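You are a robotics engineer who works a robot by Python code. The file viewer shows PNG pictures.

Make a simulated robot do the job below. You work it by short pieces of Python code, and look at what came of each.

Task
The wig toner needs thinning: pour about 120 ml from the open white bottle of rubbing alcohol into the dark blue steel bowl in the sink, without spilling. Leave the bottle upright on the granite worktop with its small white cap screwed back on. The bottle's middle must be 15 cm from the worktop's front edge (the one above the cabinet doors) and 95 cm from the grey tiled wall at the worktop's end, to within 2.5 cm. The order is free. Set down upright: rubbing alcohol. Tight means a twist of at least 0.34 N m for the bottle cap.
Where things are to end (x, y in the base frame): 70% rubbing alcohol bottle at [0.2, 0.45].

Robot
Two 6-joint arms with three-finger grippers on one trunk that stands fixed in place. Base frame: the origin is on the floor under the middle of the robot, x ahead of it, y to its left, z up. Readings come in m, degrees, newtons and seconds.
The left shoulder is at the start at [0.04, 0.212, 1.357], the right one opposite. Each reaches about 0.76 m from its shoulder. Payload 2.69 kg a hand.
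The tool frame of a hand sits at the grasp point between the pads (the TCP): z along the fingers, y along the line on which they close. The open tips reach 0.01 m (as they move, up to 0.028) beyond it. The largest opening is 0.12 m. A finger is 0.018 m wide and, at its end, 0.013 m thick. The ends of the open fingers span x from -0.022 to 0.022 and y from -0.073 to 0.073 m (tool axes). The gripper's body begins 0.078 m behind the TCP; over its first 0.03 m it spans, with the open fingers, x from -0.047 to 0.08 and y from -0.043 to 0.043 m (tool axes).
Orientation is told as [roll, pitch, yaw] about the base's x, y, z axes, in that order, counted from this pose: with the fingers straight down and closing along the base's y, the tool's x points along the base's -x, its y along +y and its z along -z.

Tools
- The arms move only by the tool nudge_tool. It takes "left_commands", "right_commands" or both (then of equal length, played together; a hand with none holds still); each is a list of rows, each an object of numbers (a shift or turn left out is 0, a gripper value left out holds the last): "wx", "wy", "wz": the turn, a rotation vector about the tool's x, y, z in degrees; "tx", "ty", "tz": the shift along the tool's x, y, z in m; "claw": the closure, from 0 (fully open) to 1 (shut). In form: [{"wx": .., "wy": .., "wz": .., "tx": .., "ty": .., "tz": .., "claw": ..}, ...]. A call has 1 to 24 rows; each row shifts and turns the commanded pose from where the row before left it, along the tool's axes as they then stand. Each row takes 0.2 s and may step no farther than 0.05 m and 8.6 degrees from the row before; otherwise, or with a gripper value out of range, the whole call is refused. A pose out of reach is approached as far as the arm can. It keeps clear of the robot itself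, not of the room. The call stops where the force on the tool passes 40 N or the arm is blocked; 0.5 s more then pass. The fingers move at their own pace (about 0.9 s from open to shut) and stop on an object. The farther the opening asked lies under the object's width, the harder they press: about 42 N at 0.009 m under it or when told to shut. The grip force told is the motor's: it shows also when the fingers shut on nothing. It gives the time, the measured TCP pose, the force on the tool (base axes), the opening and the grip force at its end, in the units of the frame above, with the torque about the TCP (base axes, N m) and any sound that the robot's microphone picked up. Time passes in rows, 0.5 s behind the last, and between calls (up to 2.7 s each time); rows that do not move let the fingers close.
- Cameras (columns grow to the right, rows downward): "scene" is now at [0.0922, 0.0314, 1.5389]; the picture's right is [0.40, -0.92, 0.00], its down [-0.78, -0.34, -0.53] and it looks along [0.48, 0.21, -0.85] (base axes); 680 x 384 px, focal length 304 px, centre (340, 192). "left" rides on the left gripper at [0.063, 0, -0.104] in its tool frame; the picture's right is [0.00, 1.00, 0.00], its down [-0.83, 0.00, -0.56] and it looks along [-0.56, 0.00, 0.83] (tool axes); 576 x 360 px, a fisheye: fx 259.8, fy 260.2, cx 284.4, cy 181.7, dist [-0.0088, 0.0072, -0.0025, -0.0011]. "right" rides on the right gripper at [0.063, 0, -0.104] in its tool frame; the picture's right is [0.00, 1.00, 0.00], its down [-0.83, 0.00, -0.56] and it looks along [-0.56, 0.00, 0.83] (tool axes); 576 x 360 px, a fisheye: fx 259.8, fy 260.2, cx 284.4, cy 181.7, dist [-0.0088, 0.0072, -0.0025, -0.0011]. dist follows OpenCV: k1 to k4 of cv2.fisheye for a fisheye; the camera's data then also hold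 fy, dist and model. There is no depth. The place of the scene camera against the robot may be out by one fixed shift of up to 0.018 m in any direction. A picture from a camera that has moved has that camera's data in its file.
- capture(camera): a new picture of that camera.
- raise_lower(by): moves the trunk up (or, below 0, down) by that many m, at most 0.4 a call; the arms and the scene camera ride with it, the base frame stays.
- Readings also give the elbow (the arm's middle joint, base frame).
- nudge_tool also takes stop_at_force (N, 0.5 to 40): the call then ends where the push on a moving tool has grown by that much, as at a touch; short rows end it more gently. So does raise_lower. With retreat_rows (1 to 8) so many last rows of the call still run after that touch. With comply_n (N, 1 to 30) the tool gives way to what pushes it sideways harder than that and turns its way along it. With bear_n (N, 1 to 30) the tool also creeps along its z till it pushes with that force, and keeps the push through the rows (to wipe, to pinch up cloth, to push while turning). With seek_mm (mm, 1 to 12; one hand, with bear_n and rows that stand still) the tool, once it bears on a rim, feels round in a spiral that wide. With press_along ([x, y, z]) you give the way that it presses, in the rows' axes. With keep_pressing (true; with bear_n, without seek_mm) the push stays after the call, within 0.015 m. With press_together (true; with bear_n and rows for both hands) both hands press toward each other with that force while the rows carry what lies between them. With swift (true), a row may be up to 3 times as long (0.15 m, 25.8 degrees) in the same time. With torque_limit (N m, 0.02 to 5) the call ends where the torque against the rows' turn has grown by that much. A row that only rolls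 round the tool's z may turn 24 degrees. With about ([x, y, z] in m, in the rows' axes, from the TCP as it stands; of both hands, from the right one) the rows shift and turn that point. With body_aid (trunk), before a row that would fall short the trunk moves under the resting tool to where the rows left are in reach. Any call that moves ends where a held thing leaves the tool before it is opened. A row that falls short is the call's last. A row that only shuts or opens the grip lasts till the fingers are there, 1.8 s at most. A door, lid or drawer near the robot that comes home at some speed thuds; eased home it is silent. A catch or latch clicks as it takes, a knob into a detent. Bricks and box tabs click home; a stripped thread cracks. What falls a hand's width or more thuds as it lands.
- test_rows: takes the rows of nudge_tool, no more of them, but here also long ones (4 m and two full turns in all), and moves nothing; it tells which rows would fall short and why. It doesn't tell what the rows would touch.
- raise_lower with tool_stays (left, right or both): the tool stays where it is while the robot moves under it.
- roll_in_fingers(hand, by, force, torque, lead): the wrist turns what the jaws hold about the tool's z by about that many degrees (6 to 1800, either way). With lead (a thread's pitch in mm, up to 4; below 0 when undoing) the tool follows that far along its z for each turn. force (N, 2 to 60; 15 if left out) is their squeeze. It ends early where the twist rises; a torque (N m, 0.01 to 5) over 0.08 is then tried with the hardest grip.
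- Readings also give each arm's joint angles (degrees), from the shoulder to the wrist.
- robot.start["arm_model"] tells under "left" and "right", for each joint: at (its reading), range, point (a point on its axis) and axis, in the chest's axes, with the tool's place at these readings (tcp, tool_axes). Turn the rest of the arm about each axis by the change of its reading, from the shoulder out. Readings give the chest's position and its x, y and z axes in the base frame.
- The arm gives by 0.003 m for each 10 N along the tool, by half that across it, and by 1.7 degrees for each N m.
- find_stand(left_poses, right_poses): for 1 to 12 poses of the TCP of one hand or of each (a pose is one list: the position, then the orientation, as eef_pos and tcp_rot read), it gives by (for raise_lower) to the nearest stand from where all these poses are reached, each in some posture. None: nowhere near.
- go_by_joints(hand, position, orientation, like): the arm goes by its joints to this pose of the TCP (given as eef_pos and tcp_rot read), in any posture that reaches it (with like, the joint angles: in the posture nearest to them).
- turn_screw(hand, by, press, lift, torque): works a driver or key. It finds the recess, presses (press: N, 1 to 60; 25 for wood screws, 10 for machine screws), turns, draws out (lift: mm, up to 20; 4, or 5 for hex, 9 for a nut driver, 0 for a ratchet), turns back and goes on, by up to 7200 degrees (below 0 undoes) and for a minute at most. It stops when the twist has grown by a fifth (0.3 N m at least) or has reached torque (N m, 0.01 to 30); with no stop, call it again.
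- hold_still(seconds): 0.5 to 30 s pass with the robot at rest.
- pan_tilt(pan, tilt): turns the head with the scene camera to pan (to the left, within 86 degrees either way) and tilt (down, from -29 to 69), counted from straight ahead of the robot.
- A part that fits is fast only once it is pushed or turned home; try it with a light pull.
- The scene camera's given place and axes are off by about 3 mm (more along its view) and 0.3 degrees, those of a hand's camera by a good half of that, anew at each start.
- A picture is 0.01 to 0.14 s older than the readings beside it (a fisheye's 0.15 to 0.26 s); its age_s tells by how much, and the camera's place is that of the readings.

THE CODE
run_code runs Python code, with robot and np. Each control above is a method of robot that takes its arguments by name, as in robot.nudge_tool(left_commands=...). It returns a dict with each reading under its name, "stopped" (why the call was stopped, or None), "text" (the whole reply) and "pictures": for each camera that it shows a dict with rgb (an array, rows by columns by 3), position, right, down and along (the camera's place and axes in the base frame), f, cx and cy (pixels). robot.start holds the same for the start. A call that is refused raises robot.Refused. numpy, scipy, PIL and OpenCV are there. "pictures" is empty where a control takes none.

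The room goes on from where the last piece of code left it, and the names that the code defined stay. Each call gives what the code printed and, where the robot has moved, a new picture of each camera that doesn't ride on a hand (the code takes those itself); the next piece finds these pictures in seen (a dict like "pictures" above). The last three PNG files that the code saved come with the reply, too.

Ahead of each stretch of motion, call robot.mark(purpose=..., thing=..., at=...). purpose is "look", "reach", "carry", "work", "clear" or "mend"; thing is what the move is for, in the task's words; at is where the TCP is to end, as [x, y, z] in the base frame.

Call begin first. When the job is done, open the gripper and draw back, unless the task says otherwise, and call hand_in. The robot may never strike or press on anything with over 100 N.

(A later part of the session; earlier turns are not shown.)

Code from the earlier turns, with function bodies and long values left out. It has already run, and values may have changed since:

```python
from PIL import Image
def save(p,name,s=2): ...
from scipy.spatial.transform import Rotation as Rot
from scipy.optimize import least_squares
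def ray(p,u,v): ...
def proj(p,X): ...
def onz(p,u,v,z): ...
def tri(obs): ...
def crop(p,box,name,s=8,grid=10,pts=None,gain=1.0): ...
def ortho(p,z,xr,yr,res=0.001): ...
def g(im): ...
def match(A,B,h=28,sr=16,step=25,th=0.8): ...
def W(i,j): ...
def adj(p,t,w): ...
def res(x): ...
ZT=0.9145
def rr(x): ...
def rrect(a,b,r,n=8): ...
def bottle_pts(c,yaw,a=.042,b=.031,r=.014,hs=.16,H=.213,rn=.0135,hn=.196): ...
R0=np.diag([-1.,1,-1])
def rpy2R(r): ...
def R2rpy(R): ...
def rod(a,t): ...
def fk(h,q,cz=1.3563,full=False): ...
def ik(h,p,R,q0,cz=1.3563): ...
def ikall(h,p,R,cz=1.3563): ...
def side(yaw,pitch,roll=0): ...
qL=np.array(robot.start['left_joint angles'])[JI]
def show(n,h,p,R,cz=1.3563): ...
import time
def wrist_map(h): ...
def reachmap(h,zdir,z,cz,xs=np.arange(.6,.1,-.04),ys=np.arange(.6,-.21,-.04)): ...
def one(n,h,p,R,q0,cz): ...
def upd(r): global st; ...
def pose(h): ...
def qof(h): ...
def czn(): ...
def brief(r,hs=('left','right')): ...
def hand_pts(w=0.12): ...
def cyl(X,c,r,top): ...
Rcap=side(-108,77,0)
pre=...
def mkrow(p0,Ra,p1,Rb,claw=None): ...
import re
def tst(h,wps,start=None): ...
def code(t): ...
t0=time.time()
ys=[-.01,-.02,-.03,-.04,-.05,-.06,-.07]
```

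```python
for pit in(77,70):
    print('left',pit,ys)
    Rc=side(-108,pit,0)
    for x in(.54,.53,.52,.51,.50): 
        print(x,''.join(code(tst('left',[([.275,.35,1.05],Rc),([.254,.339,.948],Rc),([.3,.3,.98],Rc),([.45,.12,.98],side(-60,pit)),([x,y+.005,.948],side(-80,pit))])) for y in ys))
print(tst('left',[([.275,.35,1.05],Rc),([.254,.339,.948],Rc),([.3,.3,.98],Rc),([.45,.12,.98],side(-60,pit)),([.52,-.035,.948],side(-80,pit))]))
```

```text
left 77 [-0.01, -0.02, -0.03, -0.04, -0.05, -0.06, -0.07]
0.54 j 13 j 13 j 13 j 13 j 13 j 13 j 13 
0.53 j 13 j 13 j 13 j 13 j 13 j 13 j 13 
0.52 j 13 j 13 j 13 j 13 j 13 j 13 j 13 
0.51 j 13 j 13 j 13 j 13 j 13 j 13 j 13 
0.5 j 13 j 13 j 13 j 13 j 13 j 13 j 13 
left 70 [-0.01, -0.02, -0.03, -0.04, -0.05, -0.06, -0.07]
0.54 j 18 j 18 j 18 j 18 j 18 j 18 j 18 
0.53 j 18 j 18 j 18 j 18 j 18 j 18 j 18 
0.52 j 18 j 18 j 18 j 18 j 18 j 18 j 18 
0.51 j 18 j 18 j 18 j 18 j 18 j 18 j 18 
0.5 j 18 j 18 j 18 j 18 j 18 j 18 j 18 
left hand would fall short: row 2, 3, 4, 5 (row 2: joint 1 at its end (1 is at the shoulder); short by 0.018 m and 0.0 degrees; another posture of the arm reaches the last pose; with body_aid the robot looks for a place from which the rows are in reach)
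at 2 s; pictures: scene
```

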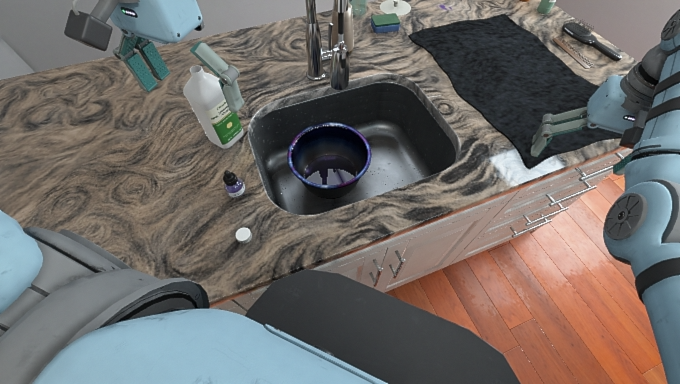

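```python
Mi=np.diag([1.,-1,1])
def mir(wps,dz=0): return [(Mi@np.array(p)+[0,0,dz],Mi@R@Mi) for p,R in wps]
for pit in(77,73):
  for yaw in(-80,):
    print('left',pit,yaw,ys)
    for x in(.54,.53,.52,.51): 
        print(x,''.join(code(tst('right',mir([([.45,.25,.98],side(-100,pit)),([.50,.12,.98],side(yaw,pit)),([x,y+.005,.948],side(yaw,pit))],.055))) for y in ys))
print('capping hold')
for yaw in(-30,-45,-60,-75):
    print(yaw,tst('right',mir([([.5,.25,1.05],side(-100,77)),([.53,.2,1.05],side(-60,30)),([.54,-.04,1.015],side(yaw,15))])))
print('final')
for yaw in(-50,-60,-70,-80):
    print(yaw,tst('right',mir([([.5,.25,1.05],side(-100,77)),([.53,.1,1.05],side(-60,15)),([.3,.28,1.04],side(-70,15)),([.2,.45,1.03],side(yaw,15)),([.2,.45,1.015],side(yaw,15))])))
for yaw in(45,60,75,90):
    print(yaw,tst('right',mir([([.5,.25,1.05],side(-100,77)),([.55,.1,1.08],side(-45,15)),([.55,.28,1.1],side(0,15)),([.35,.42,1.1],side(yaw,15)),([.2,.45,1.03],side(yaw,15)),([.2,.45,1.015],side(yaw,15))])))
```

```text
left 77 -80 [-0.01, -0.02, -0.03, -0.04, -0.05, -0.06, -0.07]
0.54 j145 j145 j145 j145 j145 j145 j145 
0.53 j145 j145 j145 j145 j145 j145 j145 
0.52 j145 j145 j145 j145 j145 j145 j145 
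0.51 j145 j145 j145 j145 j145 j145 j145 
left 73 -80 [-0.01, -0.02, -0.03, -0.04, -0.05, -0.06, -0.07]
0.54 j145 j145 j145 j145 j145 j145 j145 
0.53 j145 j145 j145 j145 j145 j145 j145 
0.52 j145 j145 j145 j145 j145 j145 j145 
0.51 j145 j145 j145 j145 j145 j145 j145 
capping hold
-30 right hand would fall short: row 1, 3 (row 1: joint 5 at its end (1 is at the shoulder); short by 0.087 m and 65.0 degrees; no clear posture reaches the last pose from here; it does with the tool turned by [7.0, 4.0, 29.0] degrees about the base axes; with body_aid the robot looks for a place from which the rows are in reach)
-45 right hand would fall short: row 1, 3 (row 1: joint 5 at its end (1 is at the shoulder); short by 0.087 m and 65.0 degrees; the last pose is in reach with the trunk moved by -0.45 m; with body_aid the robot looks for a place from which the rows are in reach)
-60 right hand would fall short: row 1 (row 1: joint 5 at its end (1 is at the shoulder); short by 0.087 m and 65.0 degrees; another posture of the arm reaches the last pose; with body_aid the robot looks for a place from which the rows are in reach)
-75 right hand would fall short: row 1 (row 1: joint 5 at its end (1 is at the shoulder); short by 0.087 m and 65.0 degrees; another posture of the arm reaches the last pose; with body_aid the robot looks for a place from which the rows are in reach)
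final
-50 right hand would fall short: row 1, 4, 5 (row 1: joint 5 at its end (1 is at the shoulder); short by 0.087 m and 65.0 degrees; another posture of the arm reaches the last pose; with body_aid the robot looks for a place from which the rows are in reach)
-60 right hand would fall short: row 1 (row 1: joint 5 at its end (1 is at the shoulder); short by 0.087 m and 65.0 degrees; another posture of the arm reaches the last pose; with body_aid the robot looks for a place from which the rows are in reach)
-70 right hand would fall short: row 1 (row 1: joint 5 at its end (1 is at the shoulder); short by 0.087 m and 65.0 degrees; another posture of the arm reaches the last pose; with body_aid the robot looks for a place from which the rows are in reach)
-80 right hand would fall short: row 1, 4, 5 (row 1: joint 5 at its end (1 is at the shoulder); short by 0.087 m and 65.0 degrees; the last pose is in reach with the trunk moved by -0.1 m; with body_aid the robot looks for a place from which the rows are in reach)
45 right hand would fall short: row 1, 3, 4, 5, 6 (row 1: joint 5 at its end (1 is at the shoulder); short by 0.087 m and 65.0 degrees; another posture of the arm reaches the last pose; with body_aid the robot looks for a place from which the rows are in reach)
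60 right hand would fall short: row 1, 3, 4, 5, 6 (row 1: joint 5 at its end (1 is at the shoulder); short by 0.087 m and 65.0 degrees; another posture of the arm reaches the last pose; with body_aid the robot looks for a place from which the rows are in reach)
75 right hand would fall short: row 1, 3, 4, 5, 6 (row 1: joint 5 at its end (1 is at the shoulder); short by 0.087 m and 65.0 degrees; another posture of the arm reaches the last pose; with body_aid the robot looks for a place from which the rows are in reach)
90 right hand would fall short: row 1, 3, 4, 5, 6 (row 1: joint 5 at its end (1 is at the shoulder); short by 0.087 m and 65.0 degrees; another posture of the arm reaches the last pose; with body_aid the robot looks for a place from which the rows are in reach)
at 2 s; pictures: scene
```

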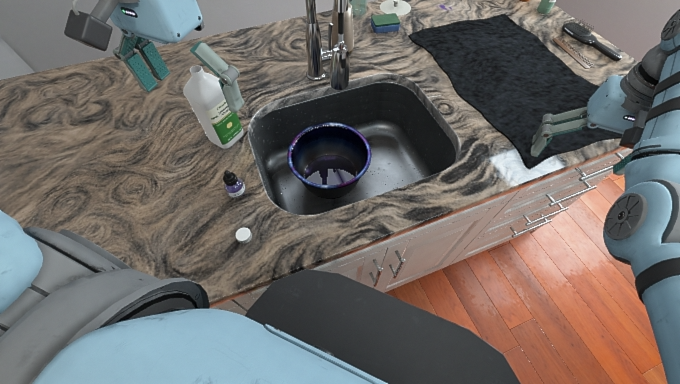

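```python
for pit in(77,73):
  for yaw in(-80,):
    print('left',pit,yaw,ys)
    for x in(.54,.53,.52,.51): 
        print(x,''.join(code(tst('right',mir([([.53,.2,.97],side(-100,pit)),([.53,.12,.97],side(yaw,pit)),([x,y+.005,.948],side(yaw,pit))],.055))) for y in ys))
pre_=[([.55,.2,1.05],side(-100,77)),([.53,.1,1.05],side(-65,15))]
for yaw in(-50,-55,-60,-65,-75):
    print(yaw,tst('right',mir(pre_+[([.54,-.03,1.015],side(yaw,15))])))
for yaw in(-55,-60,-65,-70,-75):
    R=side(yaw,15)
    print(yaw,tst('right',mir(pre_+[([.3,.28,1.04],side(-70,15)),([.2,.45,1.03],R),([.2,.45,1.015],R),(np.array([.2,.45,1.015])-.08*R[:,2],R)])))
    for cz in(1.356,1.3):
        for d in(0,.08): one(f'{yaw} {d}','left',np.array([.2,.45,1.015])-d*R[:,2],R,[-32,64,50,161,-95,46],cz)
```

```text
left 77 -80 [-0.01, -0.02, -0.03, -0.04, -0.05, -0.06, -0.07]
0.54   ok r 12 r 21 r 29 r 37 r 45 r 53 
0.53   ok   ok   ok j  9 j 17 j 28 j 37 
0.52   ok b 10 b 19 b 29 b 39 b 49 b 55 
0.51 b 16 b 25 b 33 b 43 b 51 b 60 b 69 
left 73 -80 [-0.01, -0.02, -0.03, -0.04, -0.05, -0.06, -0.07]
0.54   ok   ok r  5 r 15 r 22 r 31 r 38 
0.53   ok   ok   ok   ok   ok j 11 j 21 
0.52   ok   ok b  9 b 20 b 30 b 40 b 50 
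0.51 b  8 b 16 b 25 b 36 b 45 b 51 b 60 
-50 right hand would fall short: row 3 (row 3: the arm would meet the robot's body; short by 0.006 m and 1.0 degrees; the last pose is in reach with the trunk moved by -0.3 m; with body_aid the robot looks for a place from which the rows are in reach)
-55 every row is in reach
-60 every row is in reach
-65 every row is in reach
-75 every row is in reach
-55 right hand would fall short: row 4, 5, 6 (row 4: joint 4 at its end (1 is at the shoulder); short by 0.111 m and 9.0 degrees; the last pose is in reach with the trunk moved by -0.05 m; with body_aid the robot looks for a place from which the rows are in reach)
-55 0 1.356 [-34.5  62.7  50.6 164.  -91.   45.3] ERR 0.0023
-55 0.08 1.356 [ -19.2   62.4   18.4  151.7 -115.    42.7] ERR 0.0072
-55 0 1.3 [ -30.7   66.9   46.6  164.  -100.5   49.6] ERR 0.0300
-55 0.08 1.3 [ -30.    69.2   26.8  164.  -115.    46.4] ERR 0.0119
-60 right hand would fall short: row 6 (row 6: joint 5 at its end (1 is at the shoulder); short by 0.036 m and 0.0 degrees; no clear posture reaches the last pose from here; it does with the tool turned by [-4.0, -7.0, -29.0] degrees about the base axes; with body_aid the robot looks for a place from which the rows are in reach)
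-60 0 1.356 [-27.8  61.8  45.9 156.3 -96.8  46.9] 
-60 0.08 1.356 [ -17.4   63.6   20.1  147.8 -115.    42.6] ERR 0.0167
-60 0 1.3 [ -32.6   68.9   49.2  164.  -100.1   48.6] ERR 0.0193
-60 0.08 1.3 [ -31.3   71.    29.2  164.  -115.    45.6] ERR 0.0027
-65 right hand would fall short: row 6 (row 6: joint 5 at its end (1 is at the shoulder); short by 0.055 m and 0.0 degrees; no clear posture reaches the last pose from here; with body_aid the robot looks for a place from which the rows are in reach)
-65 0 1.356 [ -17.9   60.    38.3  145.8 -104.9   47.5] 
-65 0.08 1.356 [ -15.4   64.7   21.9  143.8 -115.    42.4] ERR 0.0259
-65 0 1.3 [-34.5  71.   51.6 164.  -99.8  47.4] ERR 0.0089
-65 0.08 1.3 [ -29.7   72.3   30.8  160.9 -115.    45.4] ERR 0.0124
-70 right hand would fall short: row 6 (row 6: joint 5 at its end (1 is at the shoulder); short by 0.074 m and 0.0 degrees; no clear posture reaches the last pose from here; with body_aid the robot looks for a place from which the rows are in reach)
-70 0 1.356 [  -6.1   58.    28.5  133.  -113.8   45.6] 
-70 0.08 1.356 [ -13.4   65.7   24.   139.7 -115.    42.3] ERR 0.0349
-70 0 1.3 [ -34.6   72.5   52.9  162.4 -100.6   46.9] 
-70 0.08 1.3 [ -27.3   73.4   32.4  156.8 -115.    45.3] ERR 0.0222
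-75 right hand would fall short: row 5, 6 (row 5: joint 5 at its end (1 is at the shoulder); short by 0.016 m and 0.0 degrees; no clear posture reaches the last pose from here; with body_aid the robot looks for a place from which the rows are in reach)
-75 0 1.356 [  -4.5   58.4   30.   129.1 -115.    45.3] ERR 0.0067
-75 0.08 1.356 [ -11.3   66.4   26.2  135.6 -115.    42.2] ERR 0.0436
-75 0 1.3 [ -22.6   69.    47.4  150.5 -108.2   50.2] 
-75 0.08 1.3 [ -24.8   74.4   34.2  152.8 -115.    45.2] ERR 0.0317
at 2 s; pictures: scene
```

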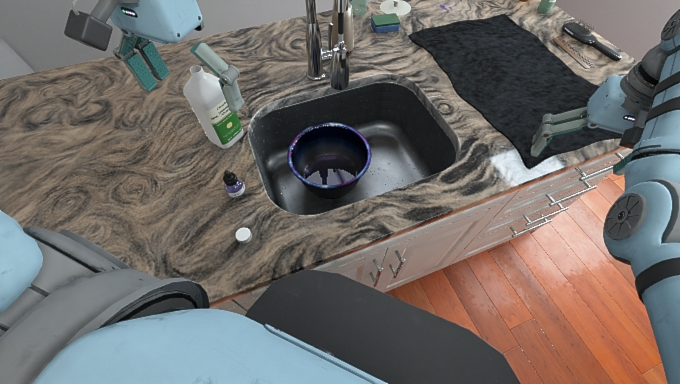

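```python
ys=[-.005,-.015,-.025,-.035,-.045]
for dz in(.06,.09):
    print('dz',dz,ys,'right | left 77 | left 74')
    for x in(.54,.535,.53,.525,.52,.515):
        print('%.3f'%x,''.join(code(tst('right',[([x,y,.946+dz],R0)])) for y in ys),*['| '+''.join(code(tst('right',mir([([.53,.2,.96],side(-100,pit)),([.535,.12,.96],side(-85,pit)),([x,y+.005,.948],side(-85,pit))],dz))) for y in ys) for pit in(77,74)])
```

```text
dz 0.06 [-0.005, -0.015, -0.025, -0.035, -0.045] right | left 77 | left 74
0.540 r 60 r 48 r 40 r 29 r 19  | r  8 r 20 r 25 r 35 r 45  |   ok r  9 r 18 r 25 r 31 
0.535 r 46 r 36 r 24 r 12   ok  |   ok r  8 r 14 r 21 r 32  |   ok   ok r  7 r 11 r 21 
0.530 r 33 r 21 r  8   ok   ok  |   ok   ok r  4 r 10 r 21  |   ok   ok   ok   ok r  8 
0.525 r 18 r  6   ok   ok   ok  |   ok   ok   ok   ok j  6  |   ok   ok   ok   ok   ok 
0.520 j  4   ok   ok   ok   ok  |   ok   ok   ok b 12 b 18  |   ok   ok   ok b  5 b 13 
0.515 b 29 b 21 b 11   ok   ok  |   ok b  4 b 12 b 22 b 28  |   ok   ok b  5 b 14 b 22 
dz 0.09 [-0.005, -0.015, -0.025, -0.035, -0.045] right | left 77 | left 74
0.540 r 41 r 29 r 19 r  7   ok  |   ok   ok r 11 r 16 r 26  |   ok   ok   ok   ok r 14 
0.535 r 26 r 12   ok   ok   ok  |   ok   ok   ok   ok r 15  |   ok   ok   ok   ok   ok 
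0.530 j  9   ok   ok   ok   ok  |   ok   ok   ok   ok   ok  |   ok   ok   ok   ok   ok 
0.525   ok   ok   ok   ok   ok  |   ok   ok   ok b  8 b 17  |   ok   ok   ok   ok b 10 
0.520 b 22 b 15 b  7   ok   ok  |   ok   ok b  9 b 19 b 27  |   ok   ok   ok b 12 b 19 
0.515 b 32 b 24 b 16 b  8   ok  |   ok b  9 b 17 b 26 b 34  |   ok   ok b  9 b 19 b 27
at 2 s; pictures: scene
```

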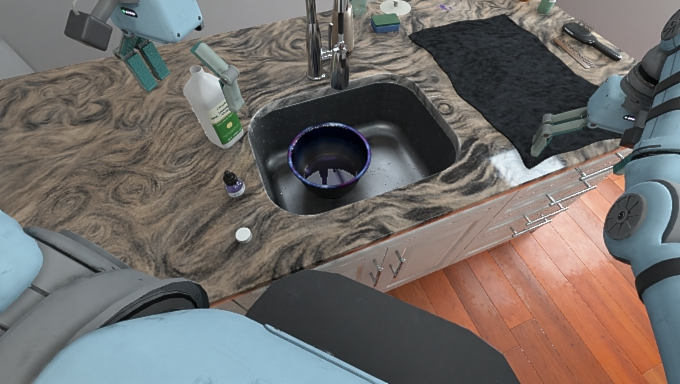

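```python
def simw(h,wps,q,cz,verbose=True):
    p0,Ra=wps[0];worst=0
    q,e=ik(h,np.array(p0),Ra,q,cz)
    for p1,Rb in wps[1:]:
        p0=np.array(p0);p1=np.array(p1);w=Rot.from_matrix(Ra.T@Rb).as_rotvec()
        n=int(max(np.linalg.norm(p1-p0)/.02,np.degrees(np.linalg.norm(w))/5))+1;em=0;dq=0;mn=999
        for t in np.arange(1,n+1)/n:
            q1,e=ik(h,p0+(p1-p0)*t,Ra@Rot.from_rotvec(w*t).as_matrix(),q,cz);em=max(em,e);dq=max(dq,np.abs(q1-q).max());q=q1;mn=min(mn,abs(q[4]))
        if verbose: print(p1,np.round(q),'err %.4f maxdq %.0f min|q6| %.0f'%(em,dq,mn),'elbow',fk(h,q,cz,True)[2][2])
        p0,Ra=p1,Rb
    return q
q=simw('left',[([.525,-.02,.948],side(-85,75)),([.52,.05,1.0],side(-70,65)),([.46,.3,1.07],side(-45,35)),([.39,.5,1.08],side(-22,22)),([.385,.573,1.06],side(-14,15)),([.489,.547,1.015],side(-14,15)),([.489,.547,1.05],side(-14,15)),([.56,.45,1.04],side(-14,20,30)),([.59,.42,1.0],side(-14,20,85))],np.array([54,-20,42,3,-90,116.]),1.29)
print()
q=simw('left',[([.59,.42,1.0],side(-14,20,85)),([.55,.4,1.04],side(-18,15,0)),([.53,.2,1.04],side(-40,15)),([.54,-.03,1.015],side(-60,15))],q,1.29)
print()
for yaw in(55,65,75):
    R=side(yaw,15)
    W_=[([.54,-.03,1.015],side(-60,15)),([.54,.02,1.05],side(-50,17)),([.55,.2,1.06],side(-5,30)),([.47,.36,1.13],side(35,25)),([.3,.44,1.13],side(yaw-5,15)),([.2,.45,1.05],R),([.2,.45,1.015],R),(np.array([.2,.45,1.015])-.08*R[:,2],R)]
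    simw('left',W_,q,1.356)
    print(tst('right',mir(pre_+W_)))
```

```text
[0.52 0.05 1.  ] [  46.  -11.   72.   15. -106.  123.] err 0.0000 maxdq 13 min|q6| 94 elbow [0.266 0.156 1.11 ]
[0.46 0.3  1.07] [ 12.  55. 103.  88. -63. 144.] err 0.0000 maxdq 7 min|q6| 63 elbow [0.102 0.451 1.13 ]
[0.39 0.5  1.08] [-17.  80.  66. 164. -53.  85.] err 0.0449 maxdq 37 min|q6| 23 elbow [0.051 0.5   1.231]
[0.385 0.573 1.06 ] [ -8.  71.  47. 164. -61.  78.] err 0.0423 maxdq 5 min|q6| 55 elbow [0.054 0.488 1.19 ]
[0.489 0.547 1.015] [ 12.  56.  50. 136. -46.  89.] err 0.0227 maxdq 10 min|q6| 41 elbow [0.1   0.454 1.134]
[0.489 0.547 1.05 ] [  7.  61.  59. 138. -41.  95.] err 0.0000 maxdq 5 min|q6| 41 elbow [0.085 0.469 1.153]
[0.56 0.45 1.04] [ 19.  47.  72.  89. -37. 101.] err 0.0000 maxdq 7 min|q6| 36 elbow [0.13  0.426 1.11 ]
[0.59 0.42 1.  ] [ 25.  37.  62.  85. -37.  38.] err 0.0000 maxdq 5 min|q6| 37 elbow [0.163 0.389 1.09 ]

[0.55 0.4  1.04] [ 12.  45.  80.  93. -32. 128.] err 0.0000 maxdq 6 min|q6| 32 elbow [0.112 0.419 1.093]
[0.53 0.2  1.04] [ 15.  25.  96.  75. -51. 132.] err 0.0000 maxdq 2 min|q6| 33 elbow [0.133 0.335 1.04 ]
[ 0.54  -0.03   1.015] [ 27.  -9.  76.  58. -64. 113.] err 0.0000 maxdq 3 min|q6| 53 elbow [0.195 0.167 1.044]

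[0.54 0.02 1.05] [ 20.  -5.  82.  55. -57. 118.] err 0.0000 maxdq 7 min|q6| 57 elbow [0.165 0.187 1.091]
[0.55 0.2  1.06] [ 14.   1. 105.   7. -58. 172.] err 0.0103 maxdq 6 min|q6| 53 elbow [0.137 0.219 1.078]
[0.47 0.36 1.13] [ 18.  -7. 132. -40. -92. 172.] err 0.0995 maxdq 7 min|q6| 59 elbow [0.154 0.175 1.087]
[0.3  0.44 1.13] [  14.   -2.  144.  -61. -106.  172.] err 0.1331 maxdq 3 min|q6| 93 elbow [0.136 0.2   1.078]
[0.2  0.45 1.05] [   1.   -3.  144.  -67. -109.  172.] err 0.1924 maxdq 2 min|q6| 106 elbow [0.074 0.194 1.064]
[0.2   0.45  1.015] [  -5.   -7.  144.  -64. -103.  172.] err 0.2070 maxdq 3 min|q6| 103 elbow [0.042 0.178 1.064]
[0.156 0.387 1.036] [ -9. -20. 144. -71. -94. 172.] err 0.2036 maxdq 3 min|q6| 94 elbow [0.023 0.112 1.08 ]
right hand would fall short: row 5, 6, 7, 8, 9, 10 (row 5: joint 6 at its end (1 is at the shoulder); short by 0.009 m and 3.0 degrees; another posture of the arm reaches the last pose; with body_aid the robot looks for a place from which the rows are in reach)
[0.54 0.02 1.05] [ 20.  -5.  82.  55. -57. 118.] err 0.0000 maxdq 7 min|q6| 57 elbow [0.165 0.187 1.091]
[0.55 0.2  1.06] [ 14.   1. 105.   7. -58. 172.] err 0.0103 maxdq 6 min|q6| 53 elbow [0.137 0.219 1.078]
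[0.47 0.36 1.13] [ 18.  -7. 132. -40. -92. 172.] err 0.0995 maxdq 7 min|q6| 59 elbow [0.154 0.175 1.087]
[0.3  0.44 1.13] [  17.   -1.  144.  -66. -110.  172.] err 0.1284 maxdq 3 min|q6| 93 elbow [0.151 0.204 1.084]
[0.2  0.45 1.05] [   5.   -1.  144.  -73. -115.  172.] err 0.1876 maxdq 2 min|q6| 111 elbow [0.095 0.205 1.067]
[0.2   0.45  1.015] [   1.   -3.  144.  -70. -113.  172.] err 0.2056 maxdq 3 min|q6| 113 elbow [0.072 0.195 1.064]
[0.167 0.38  1.036] [   0.  -15.  144.  -77. -107.  172.] err 0.2010 maxdq 3 min|q6| 107 elbow [0.068 0.137 1.073]
right hand would fall short: row 5, 6, 7, 8, 9, 10 (row 5: joint 6 at its end (1 is at the shoulder); short by 0.009 m and 3.0 degrees; another posture of the arm reaches the last pose; with body_aid the robot looks for a place from which the rows are in reach)
[0.54 0.02 1.05] [ 20.  -5.  82.  55. -57. 118.] err 0.0000 maxdq 7 min|q6| 57 elbow [0.165 0.187 1.091]
[0.55 0.2  1.06] [ 14.   1. 105.   7. -58. 172.] err 0.0103 maxdq 6 min|q6| 53 elbow [0.137 0.219 1.078]
[0.47 0.36 1.13] [ 18.  -7. 132. -40. -92. 172.] err 0.0995 maxdq 7 min|q6| 59 elbow [0.154 0.175 1.087]
[0.3  0.44 1.13] [  20.   -0.  144.  -71. -114.  172.] err 0.1275 maxdq 4 min|q6| 93 elbow [0.164 0.211 1.089]
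[0.2  0.45 1.05] [   7.   -3.  144.  -78. -115.  172.] err 0.1852 maxdq 2 min|q6| 115 elbow [0.102 0.199 1.069]
[0.2   0.45  1.015] [   3.   -3.  144.  -75. -115.  172.] err 0.2053 maxdq 2 min|q6| 115 elbow [0.085 0.196 1.066]
[0.18  0.375 1.036] [   6.  -11.  144.  -82. -115.  172.] err 0.1996 maxdq 2 min|q6| 115 elbow [0.099 0.155 1.073]
right hand would fall short: row 5, 6, 7, 8, 9, 10 (row 5: joint 6 at its end (1 is at the shoulder); short by 0.009 m and 3.0 degrees; no clear posture reaches the last pose from here; it does with the tool turned by [1.0, -4.0, 14.0] degrees about the base axes; with body_aid the robot looks for a place from which the rows are in reach)
at 2 s; pictures: scene
```

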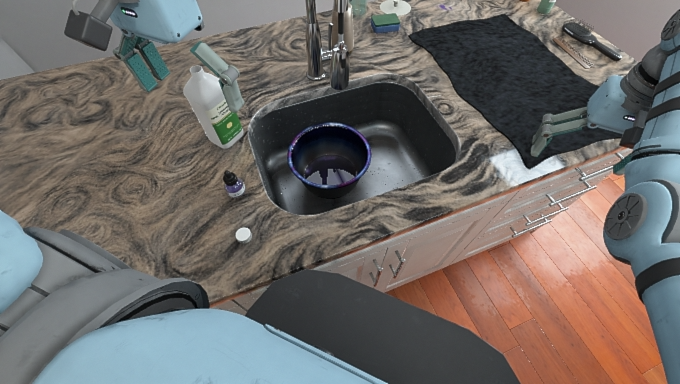

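```python
# keep averaged reference pictures of the start
def avg(c,n=8):
    ps=[robot.capture(camera=c)['pictures'][c] for _ in range(n)]
    p=dict(ps[-1]);p['f32']=np.mean([x['rgb'] for x in ps],0);p['rgb']=p['f32'].round().astype(np.uint8);return p
REF={c:avg(c,6) for c in('scene','left','right')}
print('frames differ',np.abs(REF['scene']['f32']-robot.capture(camera='scene')['pictures']['scene']['rgb']).mean())
Rcap=side(-106,77,180)
pre=np.array([.254,.339,.948])-.075*Rcap[:,2]
q1=one('hover','left',pre,Rcap,[-10,70,118,81,-88,-82],czn())
for t in np.linspace(.5,1,6):
    p,R=fk('left',qL+(q1-qL)*t);X=hand_pts()@R.T+p
    print(round(t,1),p,'bottle %.3f drop %.3f'%(cyl(X,(.489,.547),.052,1.13),cyl(X,(.347,.421),.022,1.0)))
def like(q): return [float(q[0]),float(q[1]),0.]+[float(v) for v in q[2:]]
robot.mark(purpose='reach',thing='small white cap',at=[.254,.343,.948])
r=robot.go_by_joints(hand='left',position=pre.tolist(),orientation=R2rpy(Rcap).tolist(),like=like(q1));brief(r)
L1=avg('left',3);save(L1,'a.png')
```

```text
frames differ 0.658967992578976
hover 1.3563 [-11.1  68.9 118.2  79.1 -87.6 -80.1] 
0.5 [0.283 0.387 1.157] bottle 0.129 drop 0.134
0.6 [0.278 0.387 1.129] bottle 0.122 drop 0.106
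0.7 [0.273 0.384 1.101] bottle 0.127 drop 0.078
0.8 [0.269 0.378 1.073] bottle 0.140 drop 0.052
0.9 [0.264 0.368 1.047] bottle 0.147 drop 0.035
1.0 [0.259 0.355 1.021] bottle 0.146 drop 0.047
t 4.2 stopped None cz 1.3573
left eef_pos=[0.2589, 0.3557, 1.0208] tcp_rot=[-0.1, -13.3, -106.2] ft_force=[-0.1, 0.6, 0.7] torque=[0.01, 0.02, 0.02] width=0.1197 finger_force=0.0 joint angles=[-10.9, 68.6, 0.0, 117.8, 79.2, -87.9, -80.8]
right eef_pos=[0.5528, -0.2129, 1.1363] tcp_rot=[-0.1, 0.2, 0.0] ft_force=[0.0, -1.0, -0.6] torque=[-0.01, 0.04, -0.02] width=0.1199 finger_force=0.1 joint angles=[69.6, 0.0, 0.0, 45.3, 0.0, -115.0, 0.0]
at 4 s; pictures: scene, a.png
```

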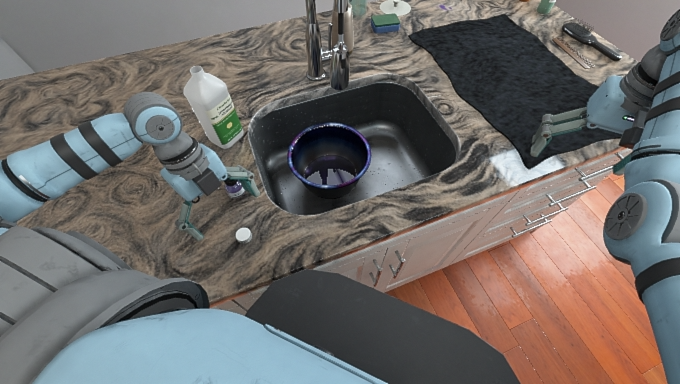

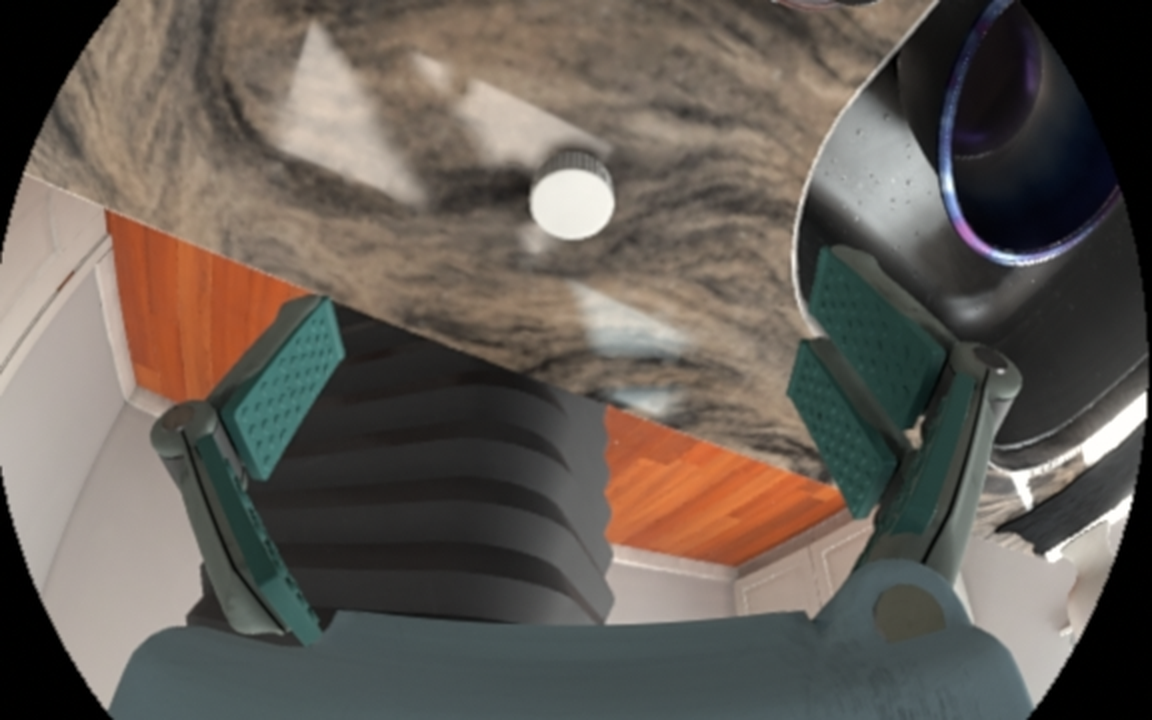

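```python
S1=avg('scene',6)
VIEWS={'S0':('scene',REF['scene']),'L0':('left',REF['left']),'R0':('right',REF['right']),'L1':('left',L1)}
OBS=[]
def addpair(a,b,xr=(0,.95),yr=(-.35,.85),z=.9145,**k):
    pa,pb=cam(a),cam(b)
    m=match(g(ortho(pa,z,xr,yr)),g(ortho(pb,z,xr,yr)),**k)
    Wf=lambda i,j:np.array([xr[1]-i*.001,yr[1]-j*.001,z])
    for x in m: OBS.append((a,b,proj(pa,Wf(*x[:2])),proj(pb,Wf(*x[2:4]))))
    print(a,b,len(m))
CAL={c:np.zeros(6) for c in('scene','left','right')}
def fix(c,p,x=None):
    x=CAL[c] if x is None else x
    B=np.c_[p['right'],p['down'],p['along']]
    return adj(p,x[:3] if c=='scene' else B@x[:3],B@x[3:])
def cam(n): return fix(*VIEWS[n])
for a,b in[('S0','L0'),('S0','R0'),('L0','R0')]: addpair(a,b)
for a,b in[('S0','L1'),('L0','L1')]: addpair(a,b,step=20)
def bundle():
    global ZT
    names=list(VIEWS);grp={}
    for a,b,u,v in OBS:
        def loc(n,u):
            p=VIEWS[n][1];return np.linalg.solve(np.c_[p['right'],p['down'],p['along']],ray(p,*u))
        grp.setdefault((a,b),[]).append(np.r_[loc(a,u),loc(b,v)])
    grp={k:np.array(v) for k,v in grp.items()}
    def res(x):
        C=dict(zip(('scene','left','right'),x[1:19].reshape(3,6)));E=x[19:].reshape(-1,6)
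        Q={n:adj(fix(*VIEWS[n],C[VIEWS[n][0]]),E[i,:3],E[i,3:]) for i,n in enumerate(names)}
        def hit(p,d):
            D=d@np.array([p['right'],p['down'],p['along']]);return p['position'][:2]+D[:,:2]*((x[0]-p['position'][2])/D[:,2:])
        r=[((hit(Q[a],d[:,:3])-hit(Q[b],d[:,3:]))/.0007).ravel() for (a,b),d in grp.items()]
        return np.concatenate(r+[x[1:4]/.01,x[4:7]/.005,x[7:10]/.002,x[10:13]/.003,x[13:16]/.002,x[16:19]/.003,E[:,:3].ravel()/.0003,E[:,3:].ravel()/.001])
    s=least_squares(res,np.r_[.9145,CAL['scene'],CAL['left'],CAL['right'],np.zeros(6*len(names))],loss='soft_l1',x_scale=.001)
    sd=np.sqrt(np.diag(np.linalg.inv(s.jac.T@s.jac)))
    print('ZT %.4f +- %.4f'%(s.x[0],sd[0]),'med',np.median(np.abs(s.fun)))
    for i,c in enumerate(('scene','left','right')): CAL[c]=s.x[1+6*i:7+6*i];print(c,CAL[c]*1000,sd[1+6*i:7+6*i]*1000)
    print(s.x[19:].reshape(-1,6)*1000)
    ZT=s.x[0]
bundle()
crop(L1,(255,65,320,130),'a.png',12,grid=5)
crop(L1,(130,110,490,270),'b.png',4)
crop(S1,(170,50,270,160),'c.png',9)
```

```text
S0 L0 264
S0 R0 84
L0 R0 42
S0 L1 32
L0 L1 39
ZT 0.9142 +- 0.0024 med 0.38466834634130553
scene [-4.498 -2.562 11.263 -3.66  -1.641  0.411] [1.148 1.364 2.467 1.204 1.629 2.148]
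left [-2.561  0.836  3.787 -0.224  2.762 -7.766] [0.457 1.468 1.739 1.084 1.85  2.394]
right [-0.346 -0.653 -2.302 -1.303  1.258  1.254] [1.846 1.667 2.05  1.269 1.58  2.022]
[[-0.004 -0.002  0.007  0.009  0.134  0.019]
 [ 0.021 -0.035 -1.017  0.432  0.327 -1.077]
 [-0.031 -0.008  0.021  0.182 -0.133 -0.035]
 [ 0.013  0.045  0.525 -0.151  0.973 17.476]]
at 4 s; pictures: a.png, b.png, c.png
```

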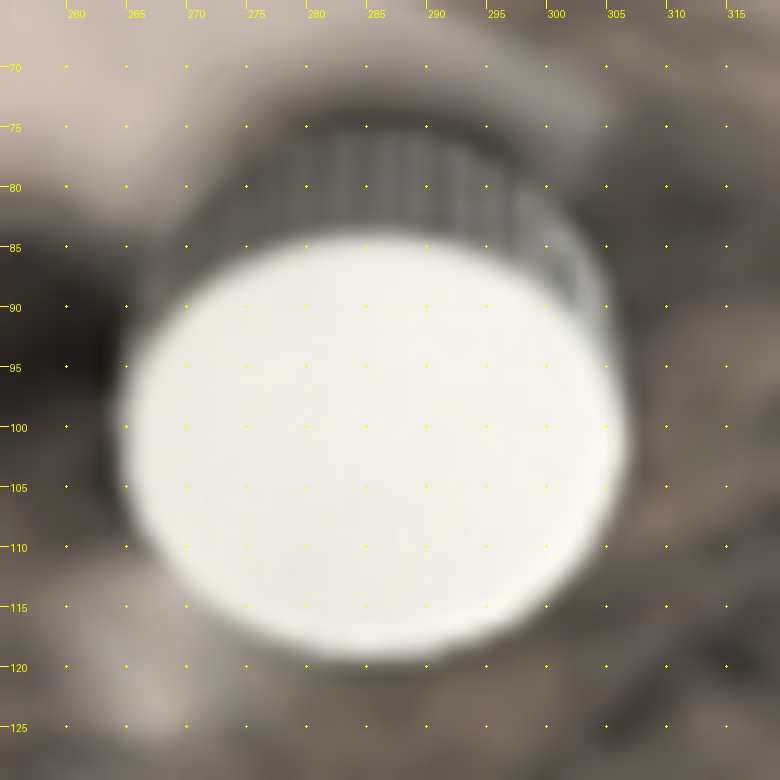

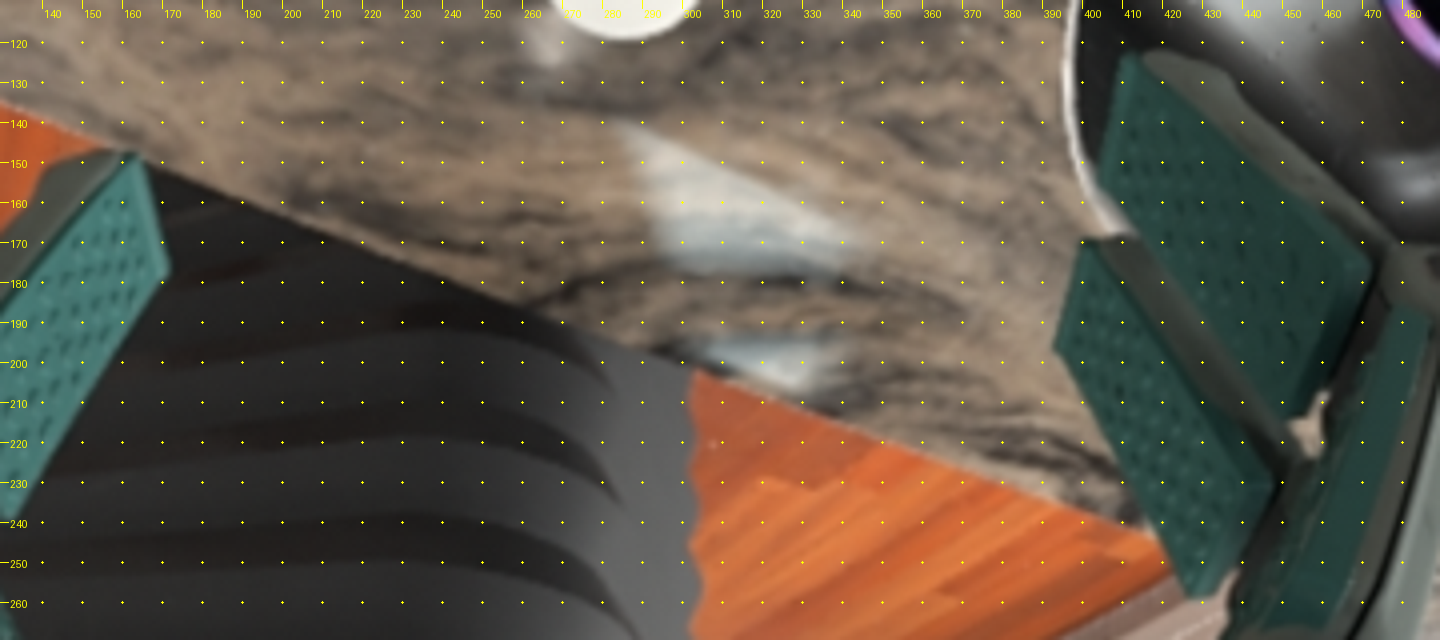

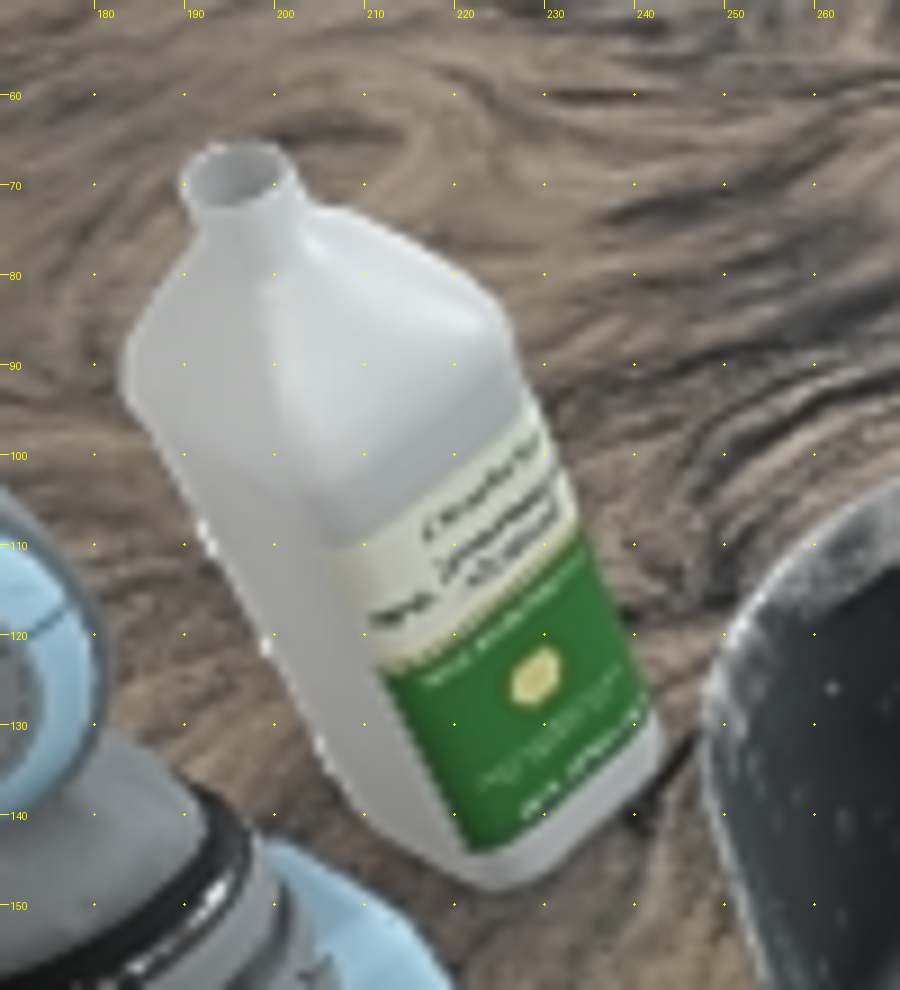

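```python
L1b=avg('left',3)
print(np.abs(L1b['f32']-L1['f32']).mean(),{k:(L1[k],L1b[k]) for k in('position','right','age_s')})
VIEWS['L1']=('left',L1b);OBS[:]=[o for o in OBS if o[1]!='L1']
for a,b in[('S0','L1'),('L0','L1')]: addpair(a,b,step=15,th=.75)
bundle()
print(tri([(cam('S0'),242.4,233.7),(cam('L0'),282,30.5),(cam('L1'),285.7,101.6)]))
A=ortho(cam('L0'),ZT,(.05,.55),(0,.65));B=ortho(cam('L1'),ZT,(.05,.55),(0,.65));C=ortho(cam('S0'),ZT,(.05,.55),(0,.65))
Image.fromarray(np.vstack([np.hstack([A,B]),np.hstack([C,(B//2+C//2)])])).save('a.png')
crop(L1b,(255,65,320,130),'b.png',12,grid=5)
```

```text
1.1926633230452675 {'position': (array([0.283, 0.438, 1.108]), array([0.283, 0.438, 1.108])), 'right': (array([ 0.959, -0.285,  0.   ]), array([ 0.959, -0.285,  0.   ])), 'age_s': (0.245, 0.245)}
S0 L1 88
L0 L1 83
ZT 0.9249 +- 0.0069 med 0.4461765883143858
scene [ 4.685 11.507 -3.856 -3.843 -2.709 -1.46 ] [4.394 6.818 8.183 1.197 1.814 2.498]
left [ -0.948   3.761   2.768   0.11    3.545 -10.14 ] [0.907 3.015 3.117 0.968 2.261 2.838]
right [24.337 -7.458 -3.786 -1.093  2.496 -0.54 ] [11.528  4.641  3.646  1.276  1.809  2.293]
[[  0.004   0.007  -0.003  -0.002   0.133   0.098]
 [  0.007  -0.063 -11.746   0.961   0.177  -1.229]
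 [ -0.06    0.045   0.009   0.147  -0.114   0.17 ]
 [  0.048   0.01    1.503   0.097   2.414  16.343]]
(array([0.255, 0.34 , 0.938]), [np.float64(0.0005162886766554101), np.float64(0.0009299331338345615), np.float64(0.0007975109221795633)])
at 4 s; pictures: a.png, b.png
```

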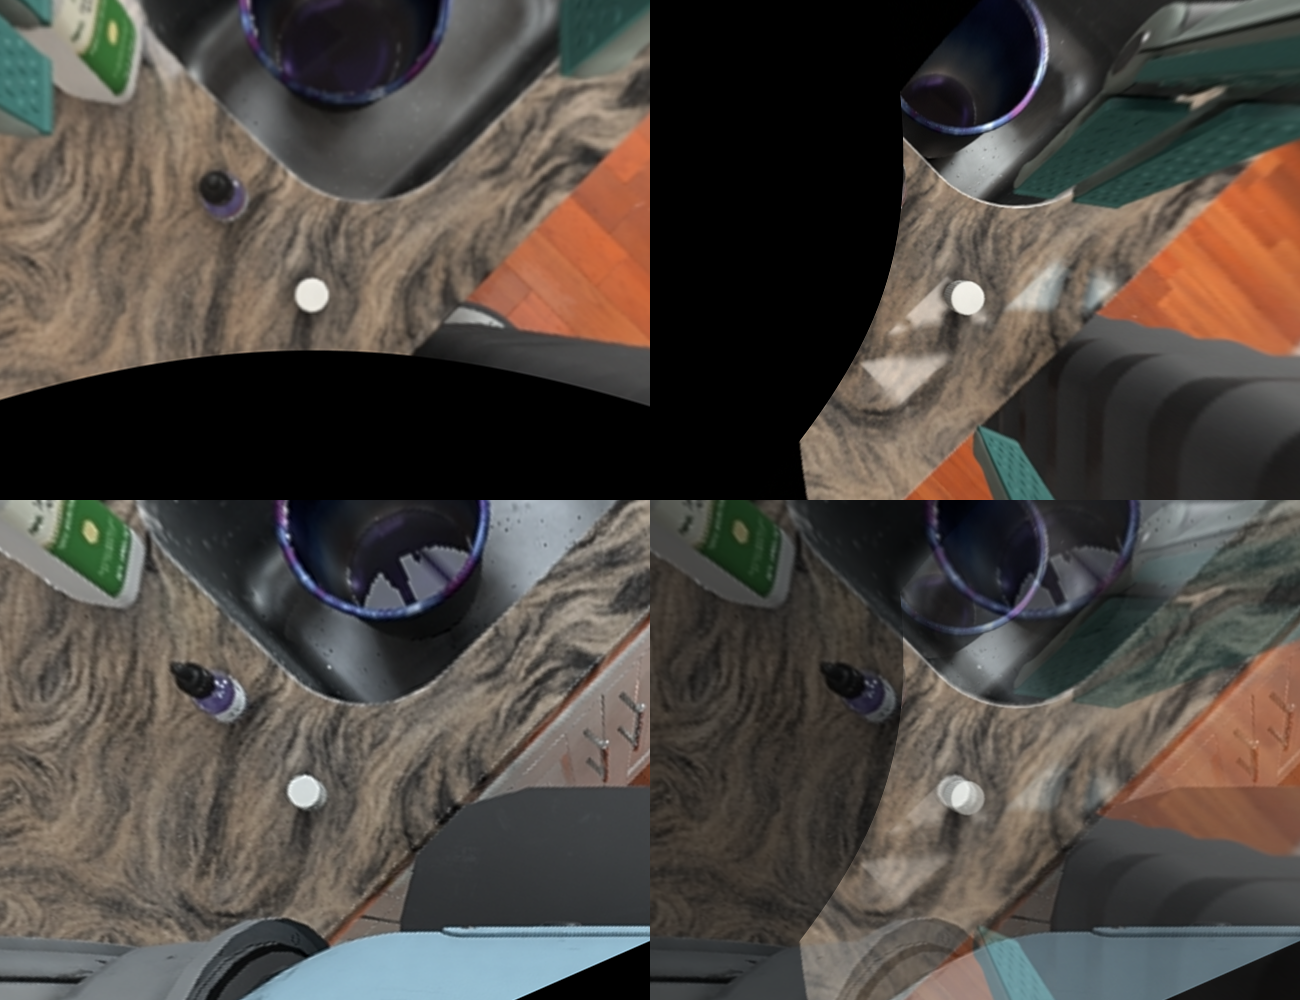

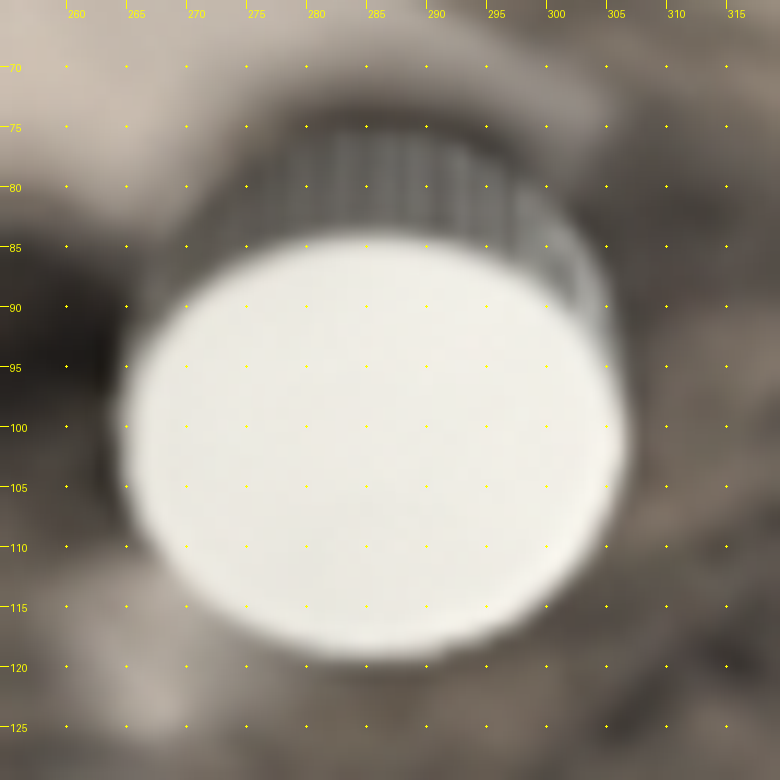

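```python
r=robot.hold_still(seconds=.5);brief(r,('left',))
L1b=avg('left',3)
print(np.abs(L1b['f32']-L1['f32']).mean(),{k:(L1[k],L1b[k]) for k in('position','right','age_s')})
def bundle(et=.0005,er=.003):
    global ZT,EV
    names=list(VIEWS);grp={}
    for a,b,u,v in OBS:
        def loc(n,u):
            p=VIEWS[n][1];return np.linalg.solve(np.c_[p['right'],p['down'],p['along']],ray(p,*u))
        grp.setdefault((a,b),[]).append(np.r_[loc(a,u),loc(b,v)])
    grp={k:np.array(v) for k,v in grp.items()}
    def res(x):
        C=dict(zip(('scene','left','right'),x[1:19].reshape(3,6)));E=x[19:].reshape(-1,6)
        Q={n:adj(fix(*VIEWS[n],C[VIEWS[n][0]]),E[i,:3],E[i,3:]) for i,n in enumerate(names)}
        def hit(p,d):
            D=d@np.array([p['right'],p['down'],p['along']]);return p['position'][:2]+D[:,:2]*((x[0]-p['position'][2])/D[:,2:])
        r=np.concatenate([((hit(Q[a],d[:,:3])-hit(Q[b],d[:,3:]))/.0007).ravel() for (a,b),d in grp.items()])
        r=np.sign(r)*np.sqrt(2*(np.sqrt(1+r*r)-1))
        return np.concatenate([r,x[1:4]/.01,x[4:7]/.005,x[7:10]/.002,x[10:13]/.003,x[13:16]/.002,x[16:19]/.003,E[:,:3].ravel()/et,E[:,3:].ravel()/er])
    s=least_squares(res,np.r_[.9145,np.zeros(18+6*len(names))],x_scale=.001)
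    sd=np.sqrt(np.diag(np.linalg.inv(s.jac.T@s.jac)))
    print('ZT %.4f +- %.4f'%(s.x[0],sd[0]),'med',np.median(np.abs(s.fun)))
    for i,c in enumerate(('scene','left','right')): CAL[c]=s.x[1+6*i:7+6*i];print(c,CAL[c]*1000,sd[1+6*i:7+6*i]*1000)
    EV=dict(zip(names,s.x[19:].reshape(-1,6)));print(s.x[19:].reshape(-1,6)*1000)
    ZT=s.x[0]
CAL={c:np.zeros(6) for c in CAL}
VIEWS['L1']=('left',L1b);OBS[:]=[o for o in OBS if o[1]!='L1']
for a,b in[('S0','L1'),('L0','L1')]: addpair(a,b,step=15,th=.75)
bundle()
np.set_printoptions(precision=4)
crop(L1b,(255,65,320,130),'b.png',12,grid=5)
```

```text
t 4.7 stopped None cz 1.3572
left eef_pos=[0.259, 0.3557, 1.0209] tcp_rot=[0.0, -13.2, -106.3] ft_force=[0.2, 0.6, 0.5] mean force=[-0.29, -0.18, 0.36] torque=[0.0, 0.01, -0.03] width=0.1197 finger_force=0.1 joint angles=[-10.9, 68.6, 0.0, 117.9, 79.1, -87.9, -80.5]
6.614506708676269 {'position': (array([0.283, 0.438, 1.108]), array([0.284, 0.439, 1.109])), 'right': (array([ 0.959, -0.285,  0.   ]), array([ 0.959, -0.284, -0.001])), 'age_s': (0.245, 0.254)}
S0 L1 85
L0 L1 77
ZT 0.9182 +- 0.0016 med 0.4316990015517914
scene [-2.284  1.632  9.754 -3.084 -1.023  0.562] [1.149 1.098 1.672 2.617 2.715 2.871]
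left [-1.078  1.182  4.746 -0.622  1.928 -2.535] [0.499 1.039 1.157 1.811 1.985 2.049]
right [ 5.244 -1.151 -3.772 -0.513  0.718  0.748] [1.425 1.405 1.353 2.16  2.207 2.287]
[[-0.006  0.004  0.024 -0.063  1.184  0.024]
 [ 0.072 -0.219 -0.543 -2.048  1.083  3.269]
 [-0.192  0.327  0.156  1.014 -0.508 -0.224]
 [ 0.126 -0.112  0.362 -2.245 -1.637  0.428]]
at 5 s; pictures: scene, b.png
```

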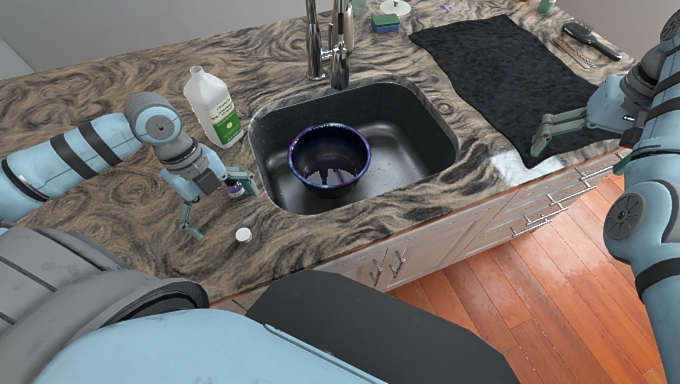

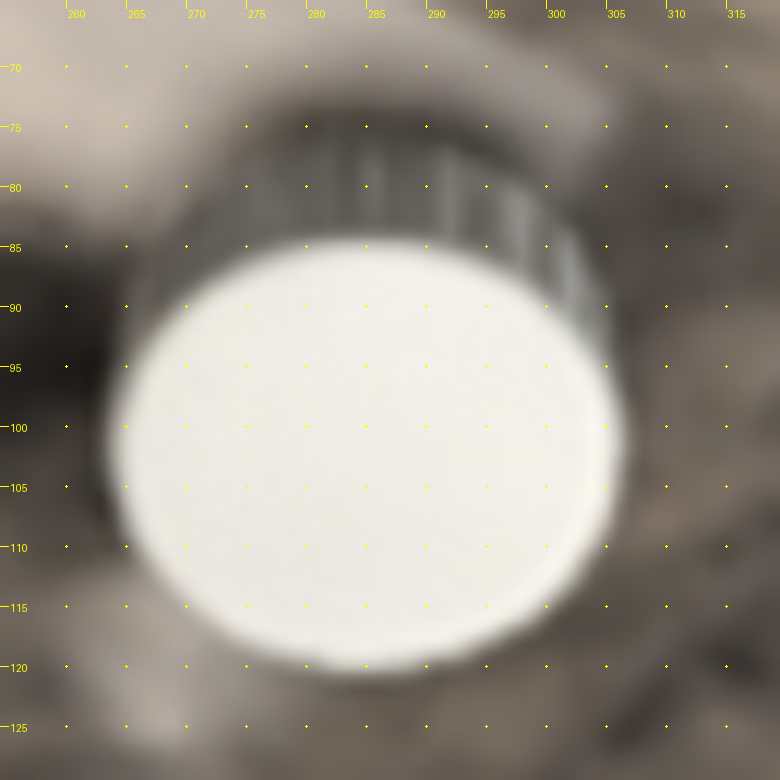

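```python
def toolcam(p,h):
    t,R=pose(h);q=dict(p);q['position']=R.T@(p['position']-t)
    for k in('right','down','along'): q[k]=R.T@p[k]
    return q
R1=avg('right',3)
TL,TR=toolcam(L1b,'left'),toolcam(R1,'right')
for T in(TL,TR): print(T['position'],T['right'],T['along'])
tips=np.array([(.009,-.06,.01),(-.009,-.06,.01),(.022,.06,.01),(.004,.06,.01),(-.004,.06,.01),(-.022,.06,.01)])
print(proj(TL,tips),proj(fix('left',TL),tips))
def multi(ps,boxes,name,s=10,pts=None,gain=1,grid=5):
    ims=[]
    for i,(p,b) in enumerate(zip(ps,boxes)):
        crop(p,b,'/tmp/t.bmp',s,grid,None if pts is None else pts[i],gain);ims.append(np.array(Image.open('/tmp/t.bmp')))
    H=max(i.shape[0] for i in ims);Image.fromarray(np.hstack([np.pad(i,((0,H-i.shape[0]),(0,6),(0,0))) for i in ims])).save(name)
multi([TL,TL],[(140,130,190,200),(380,110,440,210)],'a.png',pts=[proj(TL,tips)]*2)
multi([TR,TR],[(140,130,190,200),(380,110,440,210)],'b.png',pts=[proj(TR,tips)]*2)
def camE(n): return adj(cam(n),EV[n][:3],EV[n][3:])
X=tri([(camE('S0'),242.4,233.7),(camE('L0'),282,30.5),(camE('L1'),285.0,102.6)]);print(X)
print(tri([(REF['left'],282,30.5),(L1b,285.0,102.6)]))
print(np.linalg.norm(onz(camE('L1'),263.7,102,X[0][2])-onz(camE('L1'),306.4,102,X[0][2])))
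```

```text
[ 0.064   0.0003 -0.1058] [-0.0033  1.      0.0016] [-0.5558 -0.0032  0.8314]
[ 0.0627 -0.0006 -0.1036] [ 0.0044  1.     -0.0013] [-0.5581  0.0034  0.8299]
[[170.6608 146.4994]
 [177.4811 175.3169]
 [403.1151 123.097 ]
 [396.6603 154.3571]
 [393.6989 167.2092]
 [387.0296 193.6855]] [[168.4143 142.4955]
 [175.3896 172.4884]
 [408.5486 119.1126]
 [401.6669 151.4193]
 [398.4946 164.7078]
 [391.3314 192.0677]]
(array([0.2541, 0.339 , 0.9328]), [np.float64(0.00020608806684925275), np.float64(0.00021045561851849794), np.float64(0.00010518034349434227)])
(array([0.2526, 0.3402, 0.927 ]), [np.float64(0.002084697114634475), np.float64(0.002084649203073185)])
0.03253053845802672
at 5 s; pictures: a.png, b.png
```

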